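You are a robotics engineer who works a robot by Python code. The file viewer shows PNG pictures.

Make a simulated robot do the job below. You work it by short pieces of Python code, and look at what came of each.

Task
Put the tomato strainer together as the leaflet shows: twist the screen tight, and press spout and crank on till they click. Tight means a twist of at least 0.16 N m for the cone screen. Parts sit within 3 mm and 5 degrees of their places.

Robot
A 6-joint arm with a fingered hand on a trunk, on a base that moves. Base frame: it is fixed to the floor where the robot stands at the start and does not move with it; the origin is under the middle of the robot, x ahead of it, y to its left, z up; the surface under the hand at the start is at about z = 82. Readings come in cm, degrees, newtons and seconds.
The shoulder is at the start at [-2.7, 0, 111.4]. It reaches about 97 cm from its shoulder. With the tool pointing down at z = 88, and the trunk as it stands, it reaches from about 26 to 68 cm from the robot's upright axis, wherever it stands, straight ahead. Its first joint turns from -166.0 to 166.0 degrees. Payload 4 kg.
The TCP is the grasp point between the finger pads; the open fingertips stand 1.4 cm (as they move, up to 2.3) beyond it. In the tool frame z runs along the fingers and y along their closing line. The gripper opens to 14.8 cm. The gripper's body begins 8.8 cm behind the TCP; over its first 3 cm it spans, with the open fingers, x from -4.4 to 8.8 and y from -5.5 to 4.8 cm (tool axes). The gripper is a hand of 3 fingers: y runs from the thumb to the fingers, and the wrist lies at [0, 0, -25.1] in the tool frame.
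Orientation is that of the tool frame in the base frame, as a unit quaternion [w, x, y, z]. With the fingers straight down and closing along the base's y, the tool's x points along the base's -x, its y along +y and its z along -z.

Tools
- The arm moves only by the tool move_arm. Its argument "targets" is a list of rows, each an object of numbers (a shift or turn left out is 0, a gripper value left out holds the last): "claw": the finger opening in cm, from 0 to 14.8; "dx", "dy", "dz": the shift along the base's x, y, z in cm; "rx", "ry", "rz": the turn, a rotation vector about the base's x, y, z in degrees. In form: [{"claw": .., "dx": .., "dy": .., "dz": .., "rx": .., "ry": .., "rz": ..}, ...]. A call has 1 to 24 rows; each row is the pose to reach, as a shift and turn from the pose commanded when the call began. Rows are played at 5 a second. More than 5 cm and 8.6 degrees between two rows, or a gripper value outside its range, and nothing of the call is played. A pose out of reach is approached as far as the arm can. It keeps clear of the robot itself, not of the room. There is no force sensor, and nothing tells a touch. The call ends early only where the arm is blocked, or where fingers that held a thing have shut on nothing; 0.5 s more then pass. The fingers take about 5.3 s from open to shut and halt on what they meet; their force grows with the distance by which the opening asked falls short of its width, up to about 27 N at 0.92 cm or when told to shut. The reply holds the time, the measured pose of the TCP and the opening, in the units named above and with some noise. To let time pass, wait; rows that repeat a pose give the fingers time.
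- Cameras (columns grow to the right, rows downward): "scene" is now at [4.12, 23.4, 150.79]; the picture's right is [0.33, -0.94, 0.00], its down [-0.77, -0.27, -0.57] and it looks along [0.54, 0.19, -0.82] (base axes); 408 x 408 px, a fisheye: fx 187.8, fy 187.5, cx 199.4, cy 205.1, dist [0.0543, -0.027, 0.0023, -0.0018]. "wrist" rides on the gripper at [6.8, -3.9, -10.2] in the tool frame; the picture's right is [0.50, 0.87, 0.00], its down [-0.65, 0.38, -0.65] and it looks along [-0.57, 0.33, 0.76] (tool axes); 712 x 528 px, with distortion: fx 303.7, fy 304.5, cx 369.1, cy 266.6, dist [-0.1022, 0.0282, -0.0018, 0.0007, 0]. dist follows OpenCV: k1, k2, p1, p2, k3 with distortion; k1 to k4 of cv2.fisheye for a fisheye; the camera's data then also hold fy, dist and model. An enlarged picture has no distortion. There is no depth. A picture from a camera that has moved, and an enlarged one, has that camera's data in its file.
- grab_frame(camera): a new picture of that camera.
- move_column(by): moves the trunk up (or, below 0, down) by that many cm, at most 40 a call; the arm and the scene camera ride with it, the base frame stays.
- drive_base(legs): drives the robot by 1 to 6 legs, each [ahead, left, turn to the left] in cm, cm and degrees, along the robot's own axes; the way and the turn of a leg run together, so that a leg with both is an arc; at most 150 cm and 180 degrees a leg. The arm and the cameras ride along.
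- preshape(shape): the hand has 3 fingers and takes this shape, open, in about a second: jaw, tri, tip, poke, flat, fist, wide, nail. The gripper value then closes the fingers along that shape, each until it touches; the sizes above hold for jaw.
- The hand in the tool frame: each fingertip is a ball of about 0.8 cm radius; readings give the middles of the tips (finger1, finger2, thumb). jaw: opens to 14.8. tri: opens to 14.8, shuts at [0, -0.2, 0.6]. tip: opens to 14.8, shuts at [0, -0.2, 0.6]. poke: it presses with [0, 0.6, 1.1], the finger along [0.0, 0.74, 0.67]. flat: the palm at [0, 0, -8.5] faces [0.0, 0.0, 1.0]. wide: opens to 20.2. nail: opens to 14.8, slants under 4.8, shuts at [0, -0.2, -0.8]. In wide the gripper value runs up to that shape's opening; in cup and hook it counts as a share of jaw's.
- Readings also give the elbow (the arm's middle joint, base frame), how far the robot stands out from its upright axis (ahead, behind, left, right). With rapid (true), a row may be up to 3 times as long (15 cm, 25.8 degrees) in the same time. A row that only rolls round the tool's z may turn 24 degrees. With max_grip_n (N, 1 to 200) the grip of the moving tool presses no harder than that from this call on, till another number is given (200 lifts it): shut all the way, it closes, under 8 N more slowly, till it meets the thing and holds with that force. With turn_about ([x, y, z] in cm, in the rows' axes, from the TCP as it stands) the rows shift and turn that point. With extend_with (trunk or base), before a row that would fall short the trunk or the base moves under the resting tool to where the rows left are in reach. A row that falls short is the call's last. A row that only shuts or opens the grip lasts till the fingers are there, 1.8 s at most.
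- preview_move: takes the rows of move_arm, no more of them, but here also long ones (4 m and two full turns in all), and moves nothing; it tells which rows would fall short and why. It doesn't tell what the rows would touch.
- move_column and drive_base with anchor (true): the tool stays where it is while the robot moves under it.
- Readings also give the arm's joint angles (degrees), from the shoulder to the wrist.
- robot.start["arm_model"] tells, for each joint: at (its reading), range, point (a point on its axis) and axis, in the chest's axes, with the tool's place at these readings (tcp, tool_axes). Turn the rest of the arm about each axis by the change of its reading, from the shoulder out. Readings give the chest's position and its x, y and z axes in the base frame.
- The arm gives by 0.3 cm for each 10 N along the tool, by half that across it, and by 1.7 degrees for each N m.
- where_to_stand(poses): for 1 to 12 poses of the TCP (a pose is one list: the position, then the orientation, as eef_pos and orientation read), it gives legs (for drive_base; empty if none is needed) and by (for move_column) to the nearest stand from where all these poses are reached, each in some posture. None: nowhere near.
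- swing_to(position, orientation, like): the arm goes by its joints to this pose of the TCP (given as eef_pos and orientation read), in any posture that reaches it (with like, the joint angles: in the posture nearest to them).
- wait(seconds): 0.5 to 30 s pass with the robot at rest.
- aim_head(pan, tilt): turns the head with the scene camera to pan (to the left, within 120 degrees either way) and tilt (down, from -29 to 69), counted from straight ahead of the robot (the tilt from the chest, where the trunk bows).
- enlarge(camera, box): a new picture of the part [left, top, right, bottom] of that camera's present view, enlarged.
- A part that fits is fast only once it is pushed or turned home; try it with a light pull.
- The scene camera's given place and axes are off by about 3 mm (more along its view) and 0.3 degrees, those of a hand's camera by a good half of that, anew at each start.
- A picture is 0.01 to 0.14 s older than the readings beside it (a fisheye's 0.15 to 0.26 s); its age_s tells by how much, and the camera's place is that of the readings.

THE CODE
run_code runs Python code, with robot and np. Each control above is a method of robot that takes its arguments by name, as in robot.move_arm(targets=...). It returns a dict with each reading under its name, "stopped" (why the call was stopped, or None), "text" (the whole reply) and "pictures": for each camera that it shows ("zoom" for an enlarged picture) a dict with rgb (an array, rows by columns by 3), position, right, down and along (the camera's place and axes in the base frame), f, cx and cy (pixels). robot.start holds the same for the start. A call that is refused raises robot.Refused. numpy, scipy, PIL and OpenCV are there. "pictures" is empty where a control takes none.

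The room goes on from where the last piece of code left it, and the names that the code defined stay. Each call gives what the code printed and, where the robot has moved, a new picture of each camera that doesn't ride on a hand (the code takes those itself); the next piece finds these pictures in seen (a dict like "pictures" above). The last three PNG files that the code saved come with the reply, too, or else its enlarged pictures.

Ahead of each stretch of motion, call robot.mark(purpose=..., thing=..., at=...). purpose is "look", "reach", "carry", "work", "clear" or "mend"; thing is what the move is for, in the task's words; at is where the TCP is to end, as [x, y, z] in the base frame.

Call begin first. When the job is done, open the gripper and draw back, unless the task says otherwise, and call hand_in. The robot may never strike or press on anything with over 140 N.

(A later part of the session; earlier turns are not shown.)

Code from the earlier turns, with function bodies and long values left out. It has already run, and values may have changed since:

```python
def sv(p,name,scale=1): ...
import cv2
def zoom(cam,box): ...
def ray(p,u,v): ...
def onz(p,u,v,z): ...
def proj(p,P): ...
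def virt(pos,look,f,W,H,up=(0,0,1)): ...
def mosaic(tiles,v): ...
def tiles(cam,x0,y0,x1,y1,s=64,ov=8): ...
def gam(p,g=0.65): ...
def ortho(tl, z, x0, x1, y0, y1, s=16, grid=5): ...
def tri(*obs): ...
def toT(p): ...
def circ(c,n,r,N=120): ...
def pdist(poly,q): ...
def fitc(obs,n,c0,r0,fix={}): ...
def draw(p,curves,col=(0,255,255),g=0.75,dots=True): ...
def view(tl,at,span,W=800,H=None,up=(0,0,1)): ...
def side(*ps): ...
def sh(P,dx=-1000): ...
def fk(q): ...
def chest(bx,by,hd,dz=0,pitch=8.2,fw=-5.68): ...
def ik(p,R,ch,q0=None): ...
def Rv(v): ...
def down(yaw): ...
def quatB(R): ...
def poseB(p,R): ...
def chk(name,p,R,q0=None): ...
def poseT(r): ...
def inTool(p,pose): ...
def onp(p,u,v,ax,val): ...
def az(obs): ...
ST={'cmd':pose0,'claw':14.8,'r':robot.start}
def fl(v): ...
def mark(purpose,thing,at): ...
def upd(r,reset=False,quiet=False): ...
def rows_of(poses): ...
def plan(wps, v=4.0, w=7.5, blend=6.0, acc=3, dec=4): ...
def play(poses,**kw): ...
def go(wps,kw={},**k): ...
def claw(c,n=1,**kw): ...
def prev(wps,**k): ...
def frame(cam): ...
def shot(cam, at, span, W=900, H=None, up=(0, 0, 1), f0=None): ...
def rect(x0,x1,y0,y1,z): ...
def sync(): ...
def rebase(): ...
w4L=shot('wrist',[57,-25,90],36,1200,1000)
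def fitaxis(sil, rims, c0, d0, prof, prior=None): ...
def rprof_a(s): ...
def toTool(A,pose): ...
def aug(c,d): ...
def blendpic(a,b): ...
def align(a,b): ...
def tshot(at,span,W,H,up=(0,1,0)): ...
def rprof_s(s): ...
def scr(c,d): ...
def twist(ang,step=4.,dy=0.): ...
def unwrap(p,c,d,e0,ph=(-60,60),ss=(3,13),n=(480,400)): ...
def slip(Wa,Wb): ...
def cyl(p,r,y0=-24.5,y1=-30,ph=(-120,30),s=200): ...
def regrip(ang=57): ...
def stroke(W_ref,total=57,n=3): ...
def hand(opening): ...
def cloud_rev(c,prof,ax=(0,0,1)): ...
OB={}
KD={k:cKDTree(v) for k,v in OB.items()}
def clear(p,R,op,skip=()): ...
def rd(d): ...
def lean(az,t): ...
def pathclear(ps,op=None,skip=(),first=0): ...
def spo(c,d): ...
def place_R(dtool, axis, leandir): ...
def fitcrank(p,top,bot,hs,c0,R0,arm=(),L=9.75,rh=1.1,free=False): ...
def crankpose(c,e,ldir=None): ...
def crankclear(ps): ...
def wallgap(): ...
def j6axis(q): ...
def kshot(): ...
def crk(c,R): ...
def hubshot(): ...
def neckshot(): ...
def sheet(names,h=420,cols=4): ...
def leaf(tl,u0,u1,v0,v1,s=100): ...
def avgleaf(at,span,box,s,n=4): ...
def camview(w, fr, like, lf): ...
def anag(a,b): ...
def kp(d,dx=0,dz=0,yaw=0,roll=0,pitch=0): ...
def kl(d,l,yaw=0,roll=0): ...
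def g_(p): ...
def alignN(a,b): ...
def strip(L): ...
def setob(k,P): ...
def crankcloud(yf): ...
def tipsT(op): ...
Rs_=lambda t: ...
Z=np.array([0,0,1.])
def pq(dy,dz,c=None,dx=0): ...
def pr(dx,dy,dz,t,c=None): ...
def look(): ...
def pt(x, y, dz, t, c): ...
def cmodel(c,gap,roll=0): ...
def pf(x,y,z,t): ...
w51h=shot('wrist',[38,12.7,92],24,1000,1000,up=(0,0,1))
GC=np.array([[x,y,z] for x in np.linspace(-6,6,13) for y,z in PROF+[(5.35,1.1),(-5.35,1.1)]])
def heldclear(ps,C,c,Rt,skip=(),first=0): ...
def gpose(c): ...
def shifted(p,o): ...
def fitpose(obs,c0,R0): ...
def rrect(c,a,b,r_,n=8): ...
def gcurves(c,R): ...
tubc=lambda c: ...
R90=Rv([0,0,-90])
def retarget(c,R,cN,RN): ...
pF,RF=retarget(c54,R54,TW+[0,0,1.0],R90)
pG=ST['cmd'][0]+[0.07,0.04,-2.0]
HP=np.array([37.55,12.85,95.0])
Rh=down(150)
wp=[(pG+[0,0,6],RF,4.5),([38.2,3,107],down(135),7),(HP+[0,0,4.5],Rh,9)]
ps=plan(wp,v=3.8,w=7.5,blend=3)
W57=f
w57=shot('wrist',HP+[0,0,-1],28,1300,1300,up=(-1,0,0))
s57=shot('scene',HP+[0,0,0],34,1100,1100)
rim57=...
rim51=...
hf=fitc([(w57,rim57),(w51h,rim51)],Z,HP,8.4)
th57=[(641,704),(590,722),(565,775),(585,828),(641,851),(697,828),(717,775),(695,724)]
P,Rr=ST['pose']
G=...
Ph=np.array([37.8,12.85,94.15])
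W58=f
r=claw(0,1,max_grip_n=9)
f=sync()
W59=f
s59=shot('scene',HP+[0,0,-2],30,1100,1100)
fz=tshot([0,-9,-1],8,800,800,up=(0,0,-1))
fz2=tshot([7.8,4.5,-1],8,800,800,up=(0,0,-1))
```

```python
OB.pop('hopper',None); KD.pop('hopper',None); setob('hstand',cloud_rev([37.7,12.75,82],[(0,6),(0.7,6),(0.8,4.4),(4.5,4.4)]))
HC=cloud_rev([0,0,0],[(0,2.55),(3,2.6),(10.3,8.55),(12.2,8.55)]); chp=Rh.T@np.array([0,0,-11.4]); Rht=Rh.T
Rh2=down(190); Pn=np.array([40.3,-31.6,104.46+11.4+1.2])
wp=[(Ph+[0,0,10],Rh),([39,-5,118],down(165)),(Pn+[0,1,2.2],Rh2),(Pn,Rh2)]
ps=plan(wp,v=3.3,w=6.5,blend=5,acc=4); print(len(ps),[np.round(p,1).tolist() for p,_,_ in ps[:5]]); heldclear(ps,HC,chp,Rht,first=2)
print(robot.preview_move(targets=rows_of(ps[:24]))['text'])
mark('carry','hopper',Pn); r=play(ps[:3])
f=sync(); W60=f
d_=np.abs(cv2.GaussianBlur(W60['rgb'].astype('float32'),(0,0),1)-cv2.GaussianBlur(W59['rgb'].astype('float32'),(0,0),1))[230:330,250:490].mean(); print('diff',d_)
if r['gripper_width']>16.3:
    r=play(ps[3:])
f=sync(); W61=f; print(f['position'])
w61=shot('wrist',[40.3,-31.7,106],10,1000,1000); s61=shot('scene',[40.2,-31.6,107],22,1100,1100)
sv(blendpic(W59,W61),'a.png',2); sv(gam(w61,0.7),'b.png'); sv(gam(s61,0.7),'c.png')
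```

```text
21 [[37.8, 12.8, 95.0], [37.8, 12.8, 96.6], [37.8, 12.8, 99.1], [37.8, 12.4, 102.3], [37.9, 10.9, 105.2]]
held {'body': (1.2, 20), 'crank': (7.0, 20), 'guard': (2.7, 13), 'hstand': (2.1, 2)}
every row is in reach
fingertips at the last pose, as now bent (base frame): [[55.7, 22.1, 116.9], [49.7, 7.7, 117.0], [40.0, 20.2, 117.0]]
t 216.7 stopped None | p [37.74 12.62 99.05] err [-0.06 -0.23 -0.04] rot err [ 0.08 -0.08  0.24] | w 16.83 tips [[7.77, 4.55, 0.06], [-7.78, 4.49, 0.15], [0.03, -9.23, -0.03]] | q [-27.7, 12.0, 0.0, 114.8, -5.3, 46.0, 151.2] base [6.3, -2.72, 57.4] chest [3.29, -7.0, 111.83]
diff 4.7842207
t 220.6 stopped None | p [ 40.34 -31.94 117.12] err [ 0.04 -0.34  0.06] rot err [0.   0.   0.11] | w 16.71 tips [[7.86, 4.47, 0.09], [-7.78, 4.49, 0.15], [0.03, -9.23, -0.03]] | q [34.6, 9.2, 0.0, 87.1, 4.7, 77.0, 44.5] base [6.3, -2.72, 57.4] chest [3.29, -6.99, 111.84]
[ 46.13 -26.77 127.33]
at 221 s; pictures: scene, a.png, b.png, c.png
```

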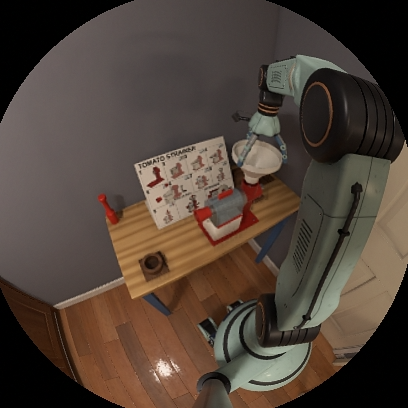

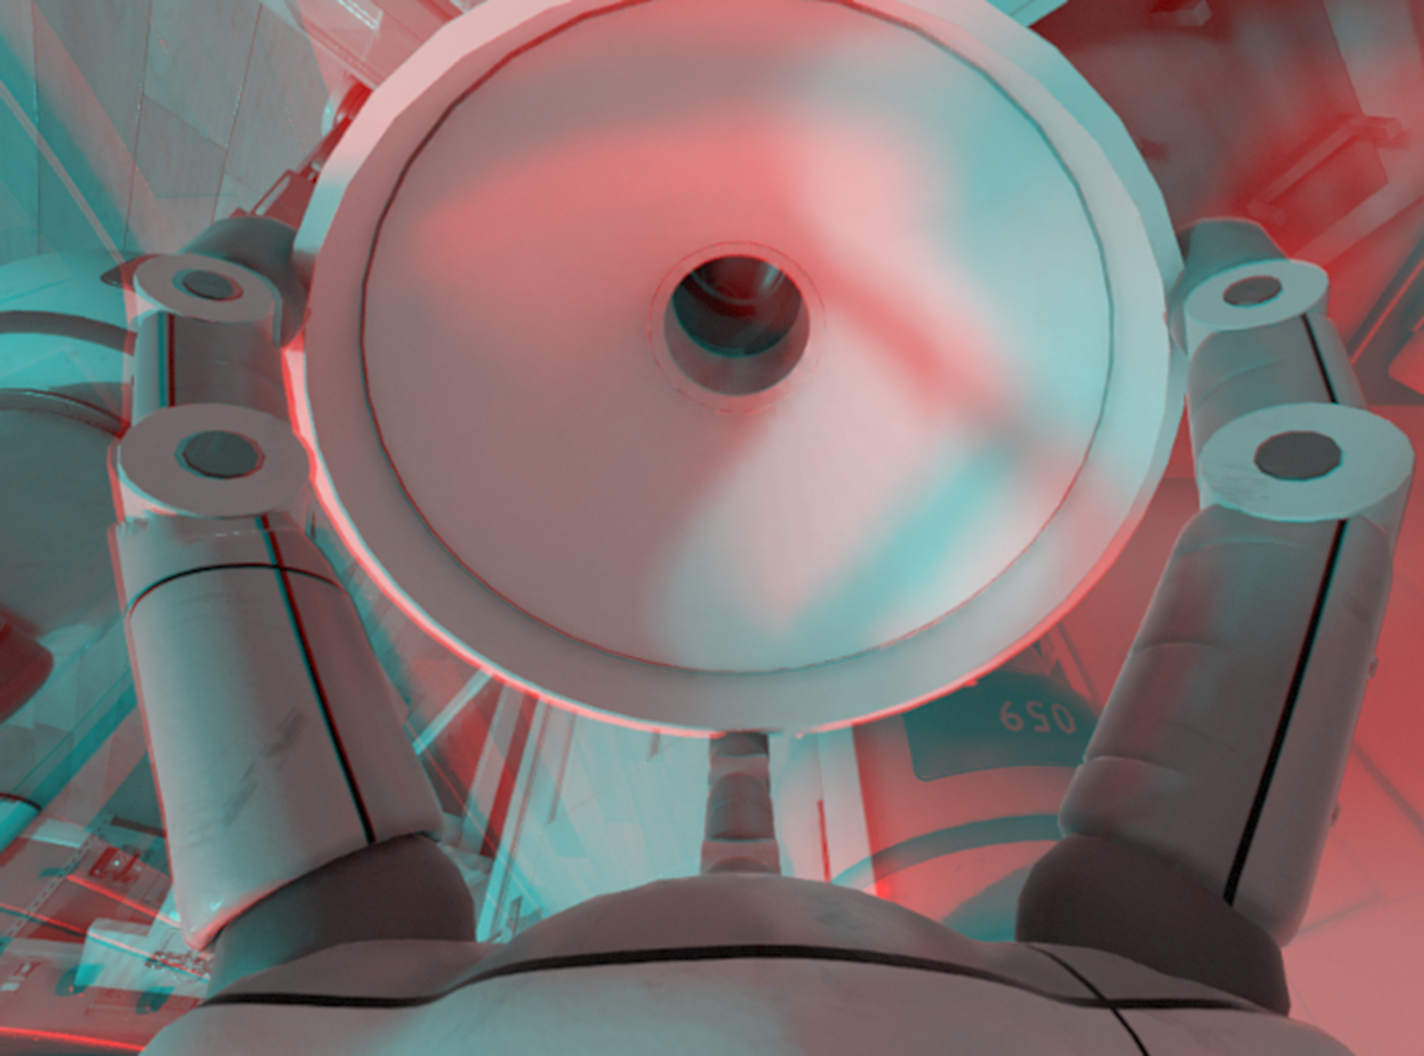

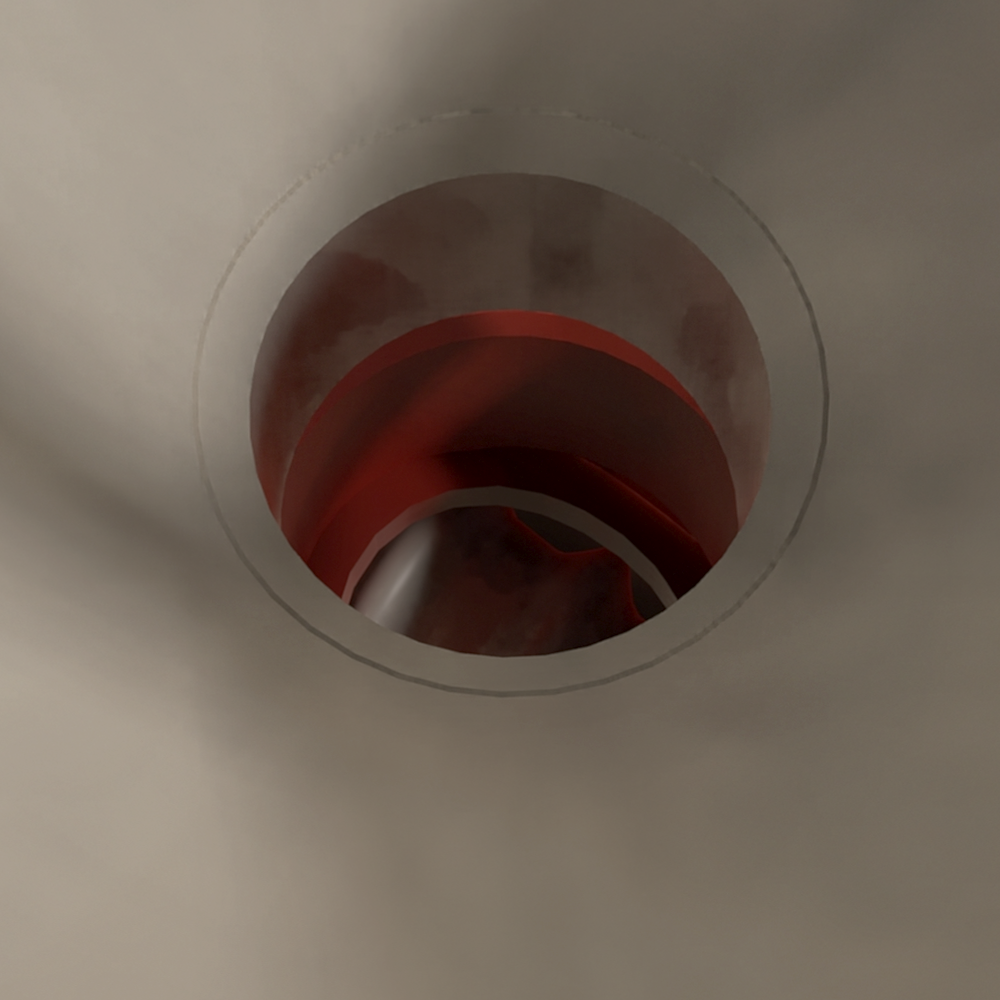

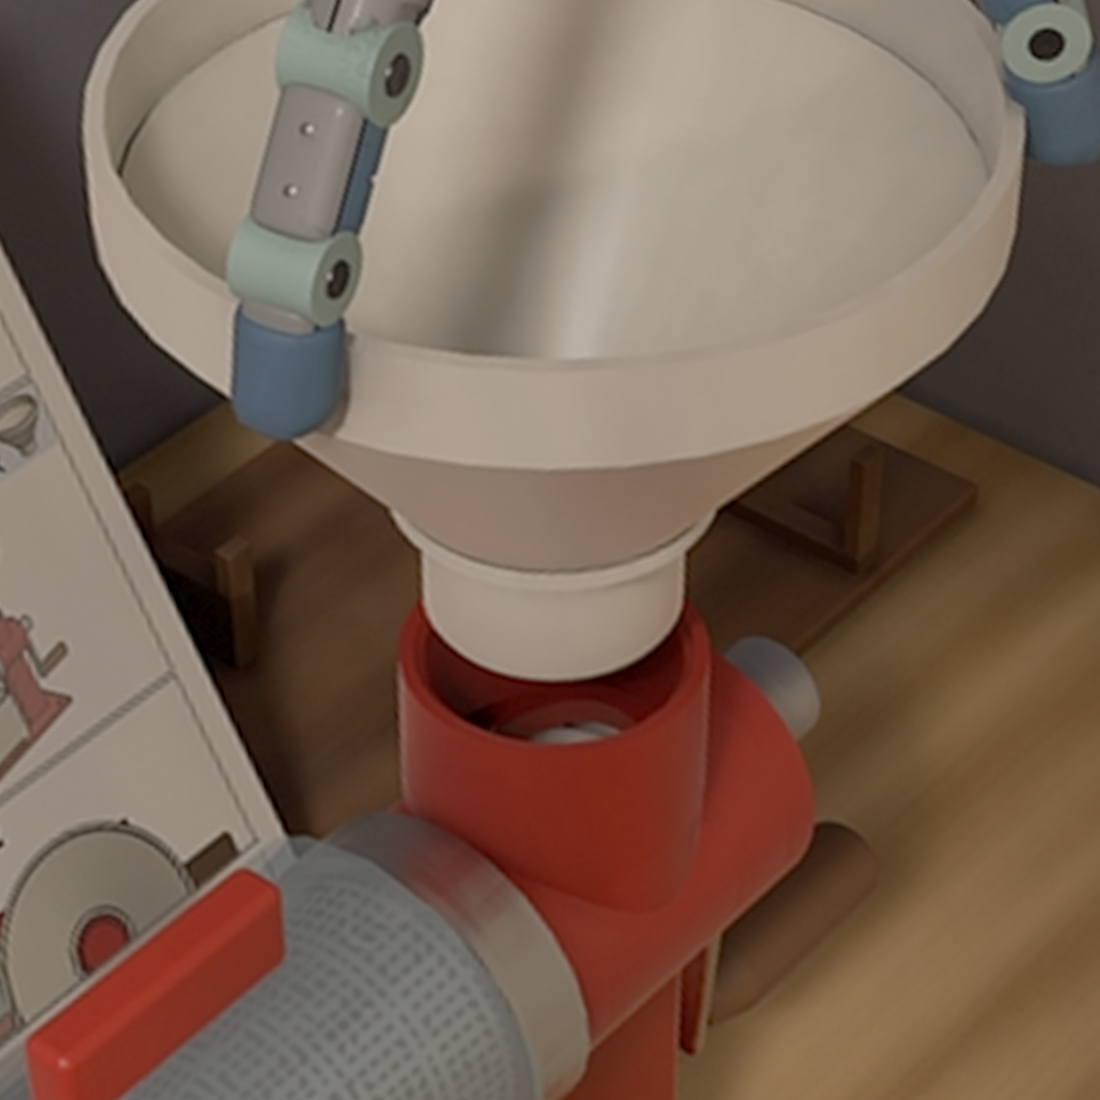

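```python
print(fitc([(w61,[(510,173),(380,205),(280,305),(249,420),(285,545),(380,627),(505,657),(640,625),(740,530),(771,420),(735,290),(640,205)])],Z,[40.3,-31.7,108.5],2.32,fix={3:2.32}))
print(fitc([(w61,[(510,335),(420,351),(345,400),(292,480),(600,353),(690,410),(733,490)])],Z,[40.3,-31.7,104.2],2.65,fix={2:104.2}))
Pn2=Pn+[0,0,-3.75]; mark('carry','hopper',Pn2)
r=play([(Pn+[0,0,-z],Rh2,None) for z in (0.4,0.9,1.4,1.95,2.55,3.1,3.5,3.75)])
f=sync(); W62=f; print('cam err',ST['pose'][0]-ST['cmd'][0])
s62=shot('scene',[40.2,-31.6,107],22,1100,1100)
sv(blendpic(W61,W62),'a.png',2); sv(gam(s62,0.7),'c.png'); sv(leaf(w4L['tiles'],17,21.5,5.2,9.4,200),'b.png')
```

```text
(array([ 40.3 , -31.58, 108.66,   2.32]), 1.4028547521191486)
(array([ 40.15, -31.66, 104.2 ,   2.51]), 1.2581573537739879)
t 222.6 stopped None | p [ 40.33 -31.74 113.27] err [ 0.03 -0.14 -0.04] rot err [0.   0.   0.11] | w 16.91 tips [[7.78, 4.46, -0.03], [-7.91, 4.49, 0.03], [0.03, -9.23, -0.03]] | q [34.2, 10.1, 0.0, 92.1, 4.7, 71.0, 44.5] base [6.3, -2.72, 57.4] chest [3.29, -6.99, 111.83]
cam err [-0.04 -0.36 -0.06]
at 223 s; pictures: scene, a.png, c.png, b.png
```

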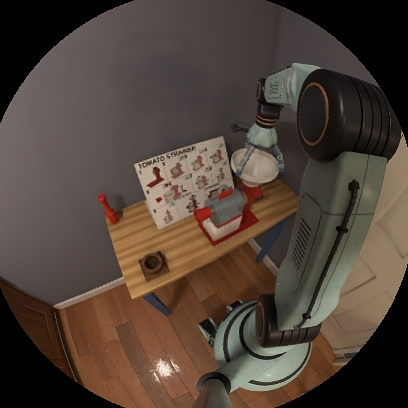

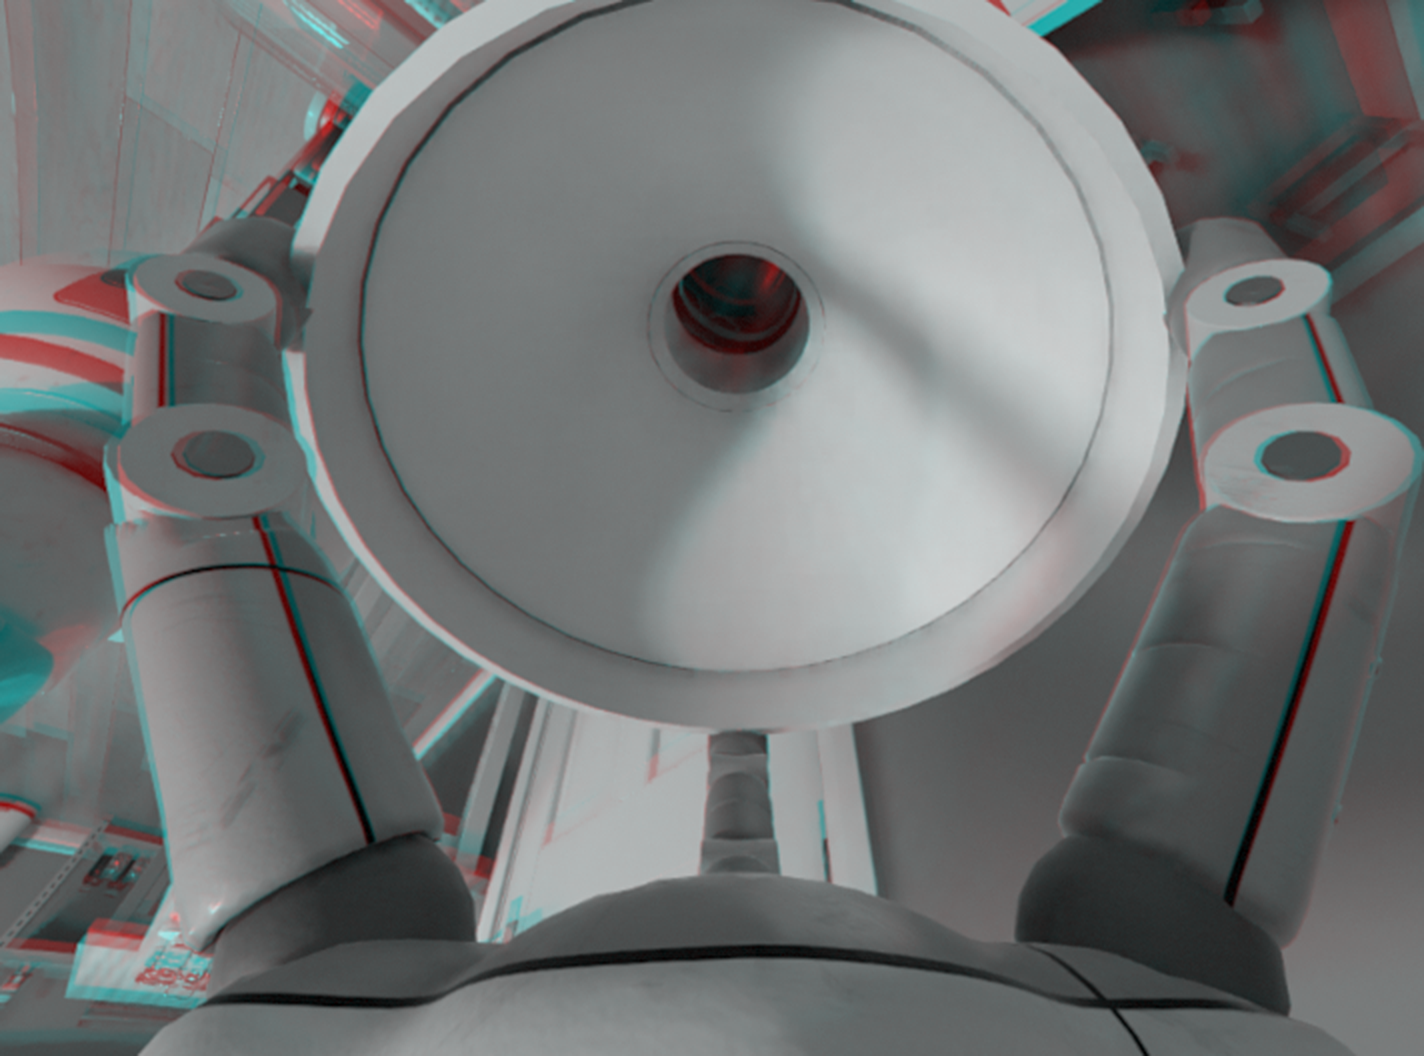

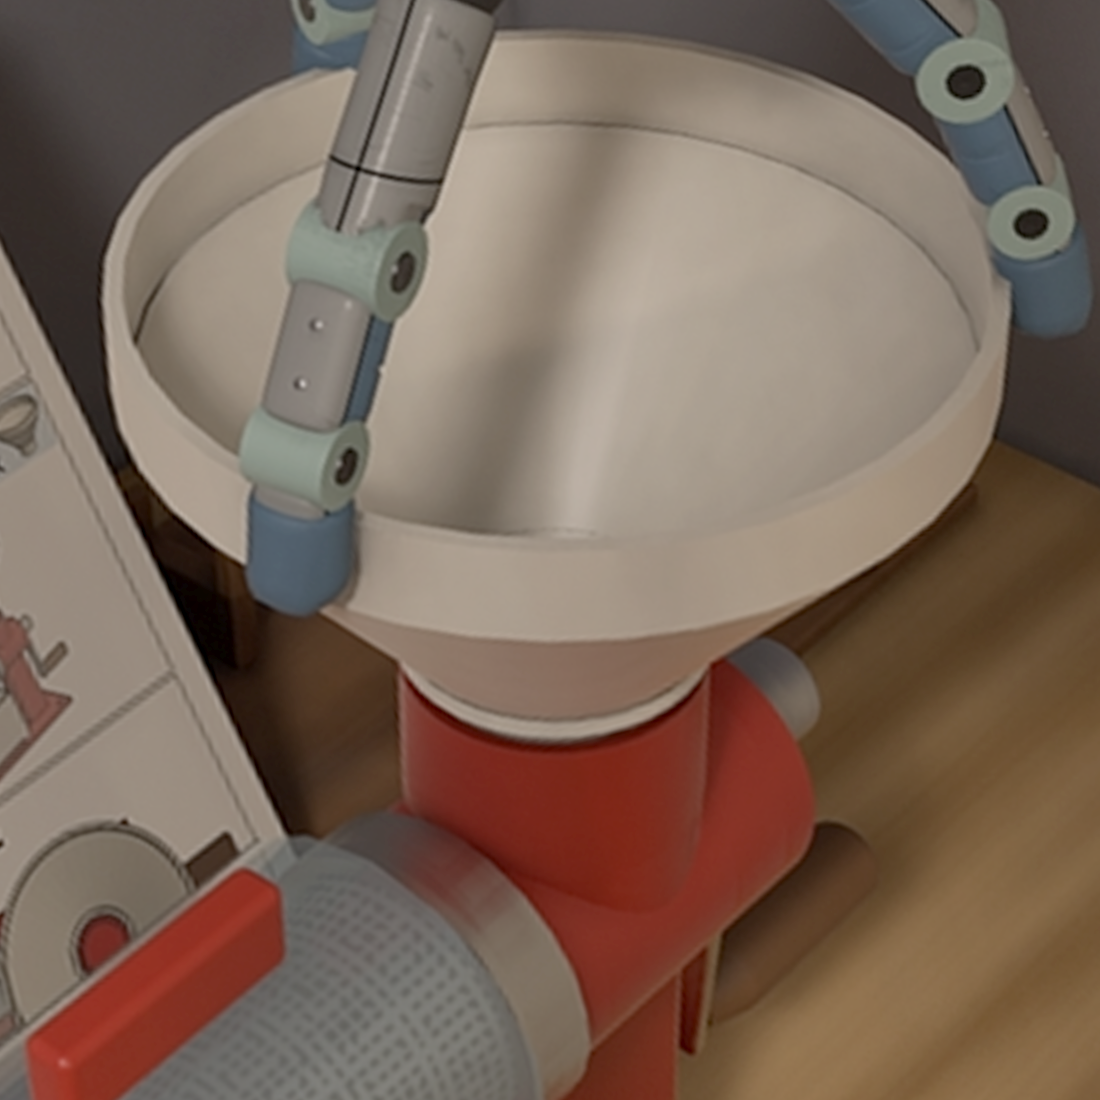

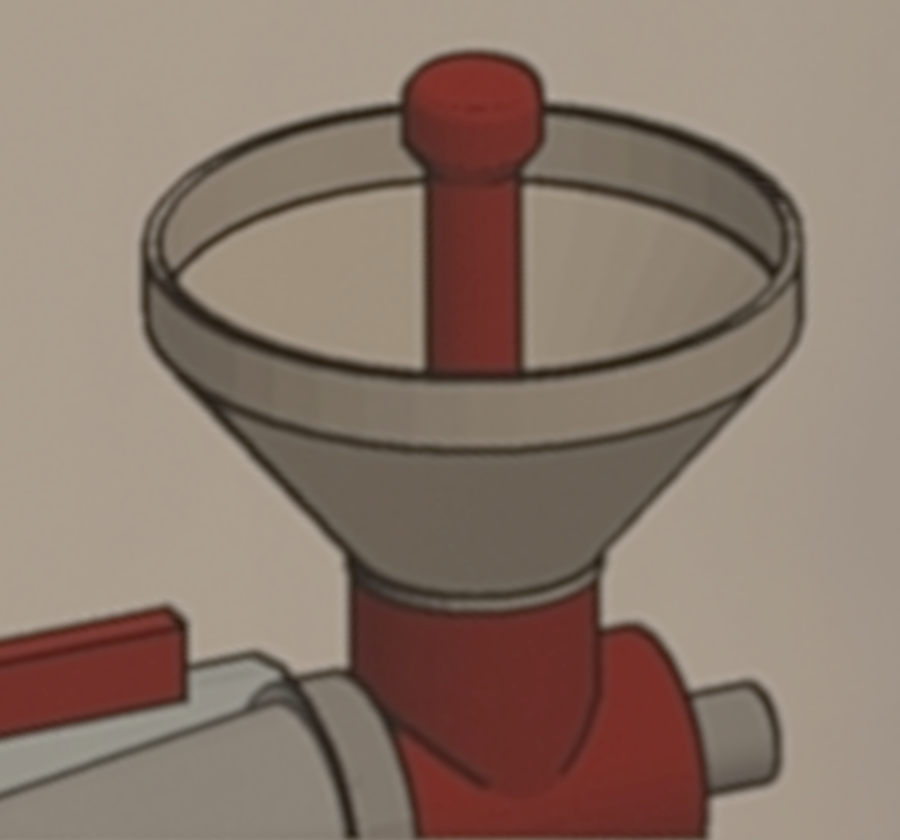

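```python
setob('hopper',HC+[40.25,-31.7,101.95])
sP=shot('scene',[67.5,21.9,91],24,900,1000)
Ru=lean(200,11)@down(270); PU=np.array([67.56,21.95,98.75]); pre=PU-Ru[:,2]*5
mark('clear','hopper',Pn2+[0,0,4]); r=play([(Pn2+[0,0,-0.15],Rh2,None),(Pn2+[0,0,-0.15],Rh2,18.8)])
wp=[(Pn2+[0,0,7],Rh2,18.8),([50,-3,120],lean(200,5)@down(230),12),(pre+[-3,-2,9],Ru,7.5),(pre,Ru,5.6)]
ps=plan(wp,v=3.8,w=7,blend=4); print(len(ps)); pathclear(ps,None,(),2); print([(np.round(p,1).tolist(),round(c,1)) for p,_,c in ps[:5]]); pathclear(ps,9,(),12)
q=chk('pu',PU,Ru,np.array([-23,45,0,55,0,60,25.]))
play(ps[:3]); mark('reach','pusher',pre); r=play(ps[3:])
f=sync(); print(f['position']); w63=shot('wrist',[67.5,21.9,92],16,1000,1200)
sv(side(gam(sP,0.7),gam(shot('scene',[40.2,-28,102],36,1000,1000),0.7)),'a.png'); sv(gam(w63,0.7),'b.png')
```

```text
t 223.9 stopped None | p [ 40.2  -31.71 113.07] err [-0.1  -0.11 -0.09] rot err [0.   0.   0.11] | w 18.77 tips [[8.74, 5.08, -0.72], [-8.88, 5.1, -0.68], [0.05, -10.14, -0.76]] | q [34.2, 10.1, 0.0, 92.4, 4.7, 70.8, 44.5] base [6.3, -2.72, 57.4] chest [3.28, -7.0, 111.83]
22
{'pusher': (3.4, 21), 'hopper': (4.5, 2), 'back': (3.4, 21)}
[([40.3, -31.6, 114.4], np.float64(18.8)), ([40.3, -31.6, 116.9], np.float64(18.8)), ([40.9, -29.8, 119.9], np.float64(18.7)), ([41.9, -26.8, 120.3], np.float64(17.7)), ([43.1, -23.3, 120.2], np.float64(16.8))]
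{'pusher': (4.3, 21), 'back': (3.0, 21)}
pu             [-23.  57.   0.  33.  -4.  71.  24.] 0.0 elbow [ 31.16   6.51 124.18] wrist [ 63.06  20.31 123.36]
t 225.1 stopped None | p [ 40.89 -29.89 120.13] err [-0.01 -0.05  0.2 ] rot err [-0.15 -0.    0.25] | w 18.81 tips [[8.74, 5.08, -0.72], [-8.8, 5.13, -0.75], [0.05, -10.14, -0.76]] | q [32.6, 7.9, 0.0, 83.7, 4.3, 81.4, 46.5] base [6.31, -2.72, 57.4] chest [3.31, -7.01, 111.83]
t 229.4 stopped None | p [ 66.49  21.36 103.48] err [-0.18 -0.26 -0.18] rot err [-0.05  0.07  0.16] | w 5.48 tips [[3.04, 1.72, 0.66], [-3.0, 1.81, 0.58], [-0.07, -3.52, 0.64]] | q [-23.6, 50.3, 0.0, 38.3, -4.1, 72.9, 23.8] base [6.3, -2.72, 57.4] chest [3.28, -7.01, 111.84]
[ 60.64  27.51 113.34]
at 229 s; pictures: scene, a.png, b.png
```

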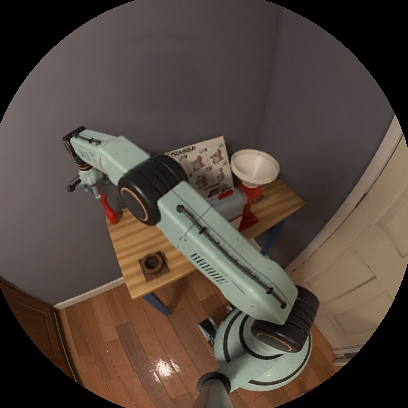

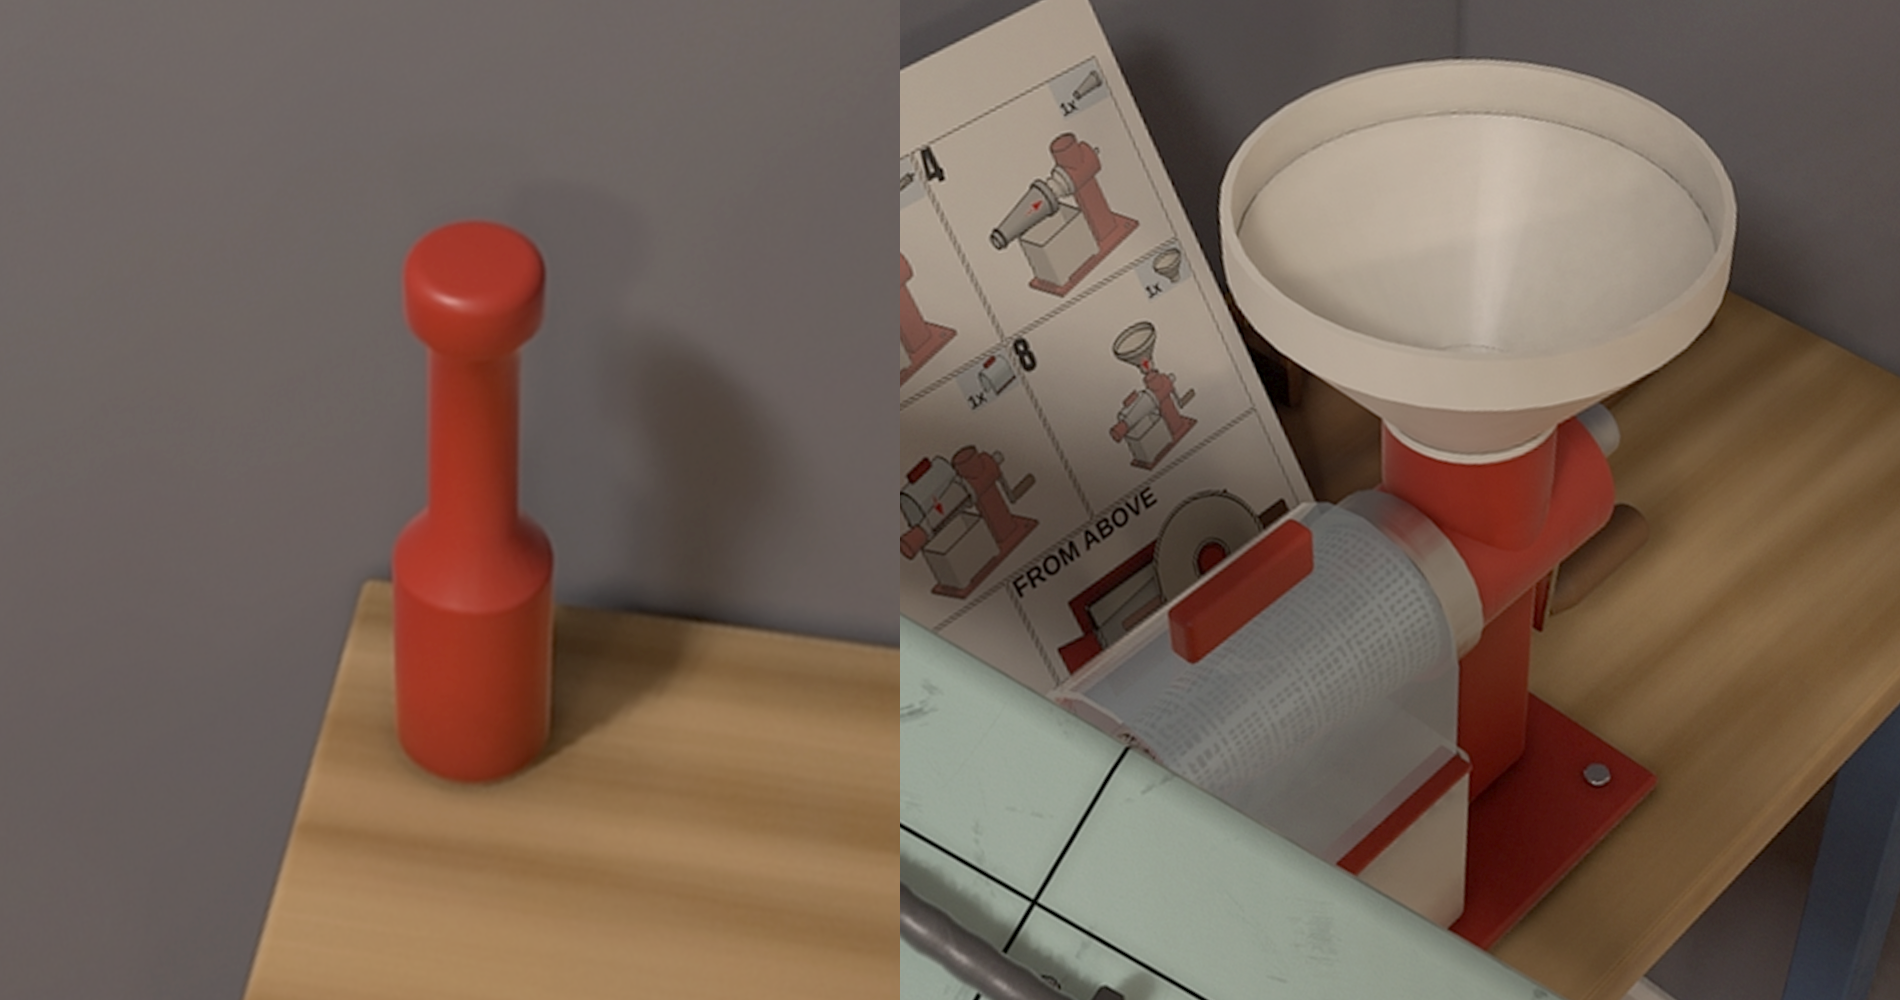

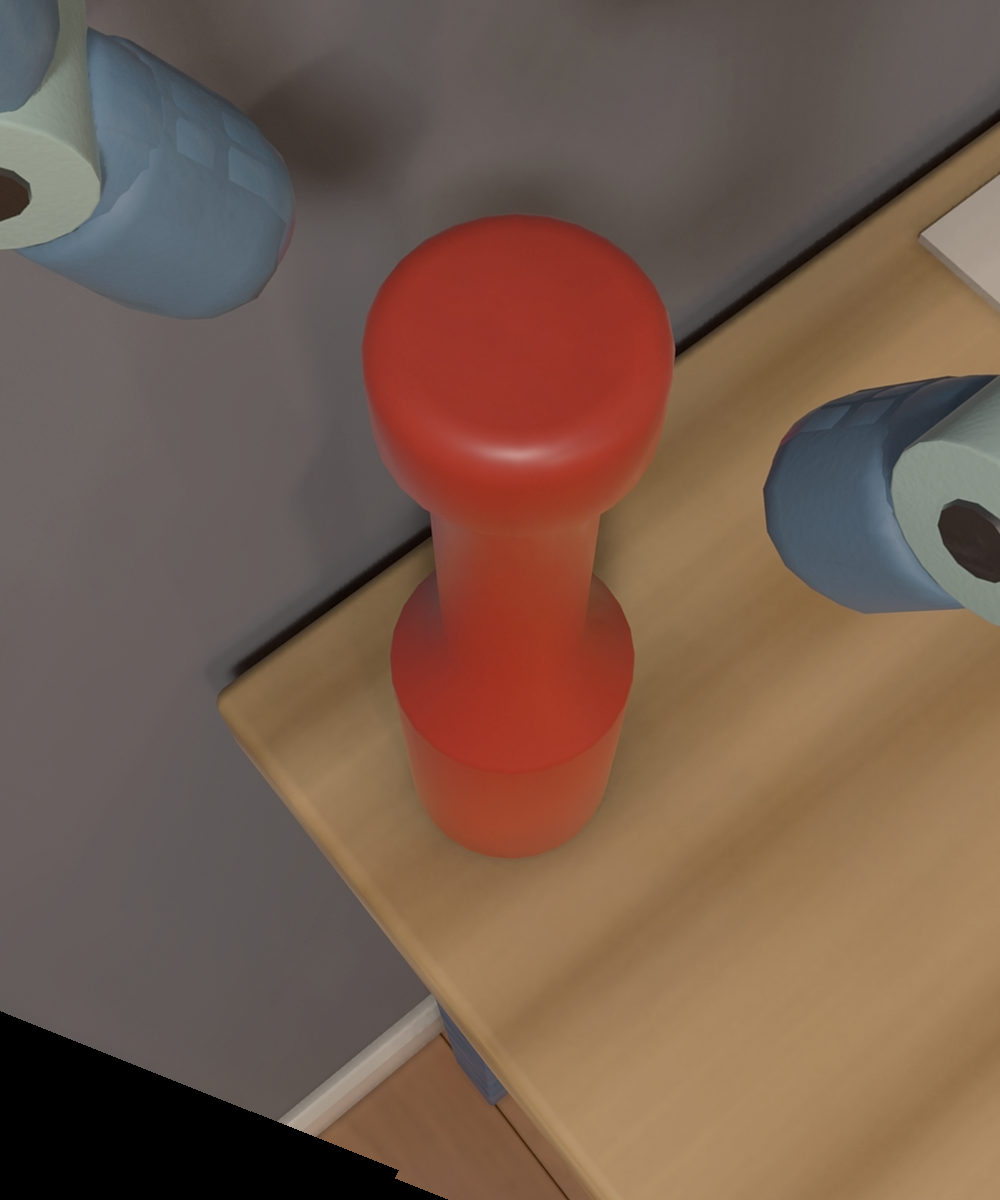

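```python
pb=fitc([(w63,[(420,795),(438,827),(470,850),(512,858),(555,848),(585,823),(603,790)])],Z,[67.5,21.9,82],2.15,fix={2:82.15}); print(pb)
psn=fitc([(w63,[(391,660),(400,615),(425,583),(402,710),(440,752),(510,773),(580,755),(622,710),(635,658),(620,605)])],Z,[67.5,21.9,89],2.17,fix={3:pb[0][3]}); print(psn)
pk=fitc([(w63,[(362,350),(375,300),(410,252),(460,223),(520,214),(585,229),(640,272),(670,325),(675,355)])],Z,[67.5,21.9,98.8],1.8,fix={0:pb[0][0]}); print(pk)
print(fitc([(sP,[(398,735),(412,762),(440,777),(472,781),(505,776),(533,760),(549,735)])],Z,[67.5,21.9,82],2.15,fix={2:82.15}))
# wrist camera reads about 0.15 cm toward its own side
PX=np.r_[(pb[0][:2]+psn[0][:2])/2+np.array([0.07,-0.12]),95.3]
PU=PX-Ru@[0,0,0.55]-(ST['pose'][0]-ST['cmd'][0])*0.5-np.array([-0.14,-0.22,-0.1])*0.5; print(PX,PU)
setob('pusher',cloud_rev([PX[0],PX[1],82],[(0,2.17),(7,2.17),(8.5,1.2),(14.5,1.2),(15.4,1.8),(17.2,1.8)]))
wp=[(PU+[0,0,4.8],Ru),(PU,Ru)]; ps=plan(wp,v=2.2,blend=2); m=pathclear(ps,5.5)
if m>0.4:
    mark('reach','pusher',PU); play(ps)
    f=sync(); W64=f; w64=shot('wrist',[67.5,21.9,92],16,1000,1200); s64=shot('scene',[67.5,21.9,95],20,1000,1200)
    print(ST['pose'][0]+ST['pose'][1]@[0,0,.55]); sv(side(gam(w64,0.7),gam(s64,0.7)),'a.png')
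```

```text
(array([67.44, 21.64, 82.15,  2.13]), 0.38319613207377046)
(array([67.3 , 21.76, 89.55,  2.13]), 0.9035578044701442)
(array([67.44, 21.68, 99.34,  1.76]), 1.6687400690409089)
(array([67.6 , 21.25, 82.15,  2.2 ]), 0.9036896178802802)
[67.44 21.58 95.3 ] [67.54 21.75 95.96]
{'pusher': (0.7, 3), 'back': (2.5, 6)}
t 231.1 stopped None | p [67.47 21.58 95.92] err [-0.07 -0.16 -0.04] rot err [-0.12 -0.08  0.12] | w 5.46 tips [[3.13, 1.83, 0.64], [-3.15, 1.8, 0.6], [0.02, -3.62, 0.6]] | q [-23.0, 54.7, 0.0, 42.0, -4.1, 64.8, 23.8] base [6.3, -2.72, 57.4] chest [3.28, -6.99, 111.83]
[67.59 21.56 95.38]
at 231 s; pictures: scene, a.png
```

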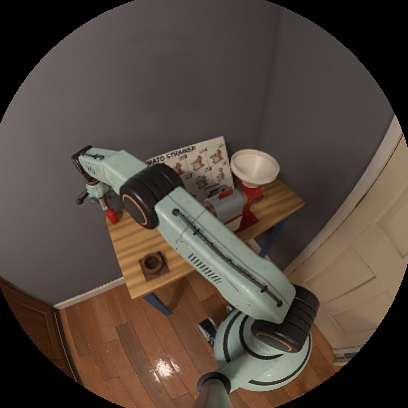

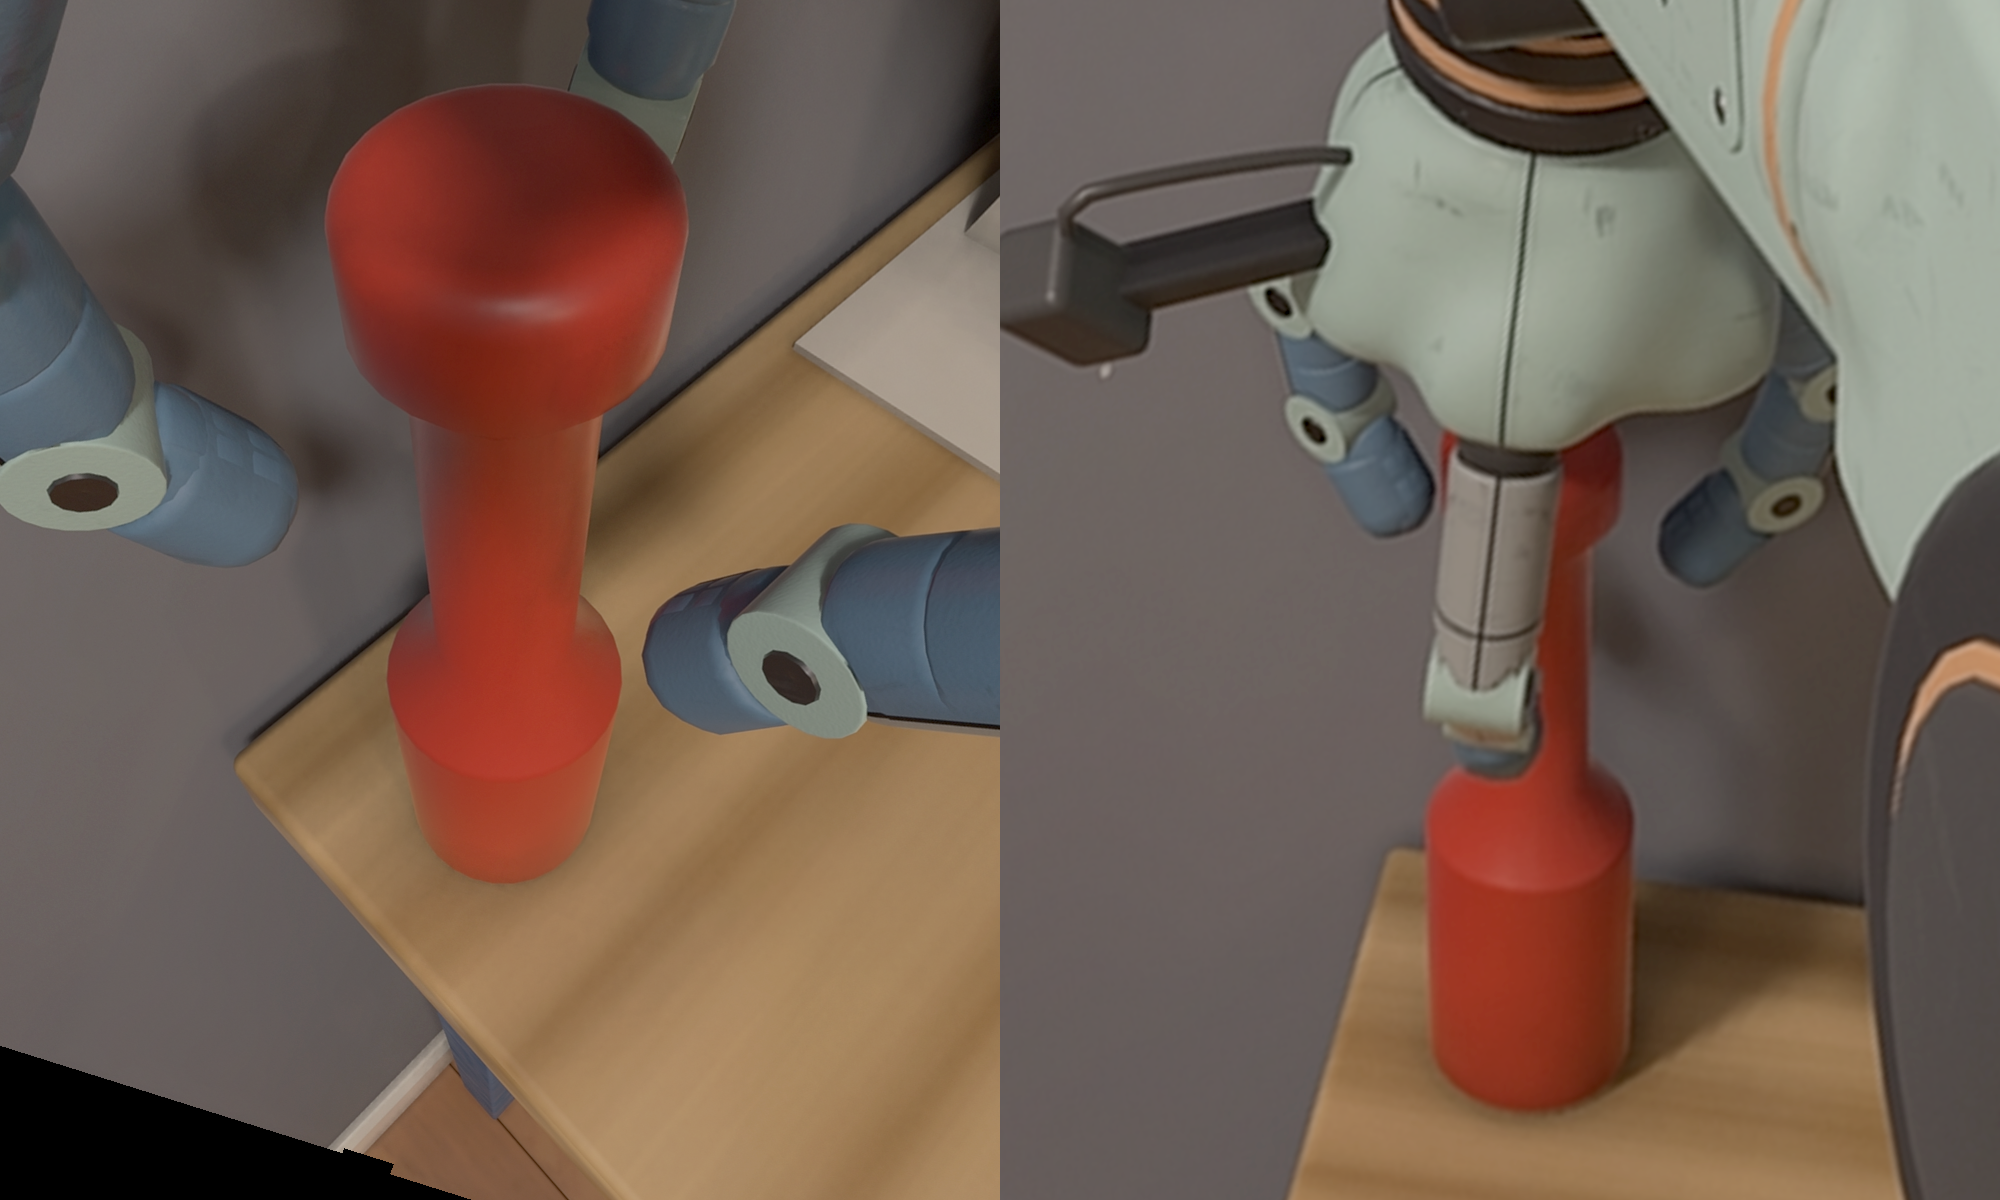

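```python
r=play([(PU+[-0.12,-0.04,0],Ru,4.9),(PU+[-0.12,-0.04,0],Ru,0)],max_grip_n=12)
f=sync(); W65=f; pose65=ST['pose']; w65=shot('wrist',[67.5,21.9,92],16,1000,1200)
OB.pop('pusher'); KD.pop('pusher')
PC=cloud_rev([0,0,0],[(0,2.15),(7.3,2.15),(8.5,1.2),(14.5,1.2),(15.4,1.8),(17.5,1.8)])
cpu=Ru.T@(np.array([0,0,-13.3]))+[0,0,0.55]; Rpu=Ru.T
Rv2=Rv([0,0,-55])@Ru; TN=np.array([40.3,-31.58,106.6]); Pv=TN-Rv2@cpu
wp=[(PU+[-0.8,-0.3,6],Ru),([52,9,122],Rv([0,0,-10])@Ru),([42,-19,131],Rv([0,0,-42])@Ru),(Pv+[0,0,10.5],Rv2),(Pv,Rv2)]
ps=plan(wp,v=3.7,w=6.5,blend=4.5); print(len(ps)); heldclear(ps,PC,cpu,Rpu); pathclear(ps,2.2)
prev(wp)
sv(side(gam(w64,0.7),gam(w65,0.7)),'a.png')
```

```text
t 233.6 stopped None | p [67.26 21.48 95.97] err [-0.16 -0.22  0.01] rot err [-0.12 -0.08  0.12] | w 2.0 tips [[1.41, 0.68, 0.5], [-1.7, 0.94, 0.58], [0.01, -1.65, 0.54]] | q [-23.0, 54.3, 0.0, 43.0, -4.2, 64.2, 23.9] base [6.3, -2.72, 57.4] chest [3.28, -7.0, 111.83]
26
held {'body': (2.2, 25), 'guard': (5.3, 25), 'hopper': (1.3, 25)}
{'back': (3.2, 0)}
24 rows
every row is in reach
fingertips at the last pose, as now bent (base frame): [[49.1, 18.1, 120.0], [49.5, 15.0, 119.9], [46.8, 16.6, 119.6]]
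at 234 s; pictures: scene, a.png
```

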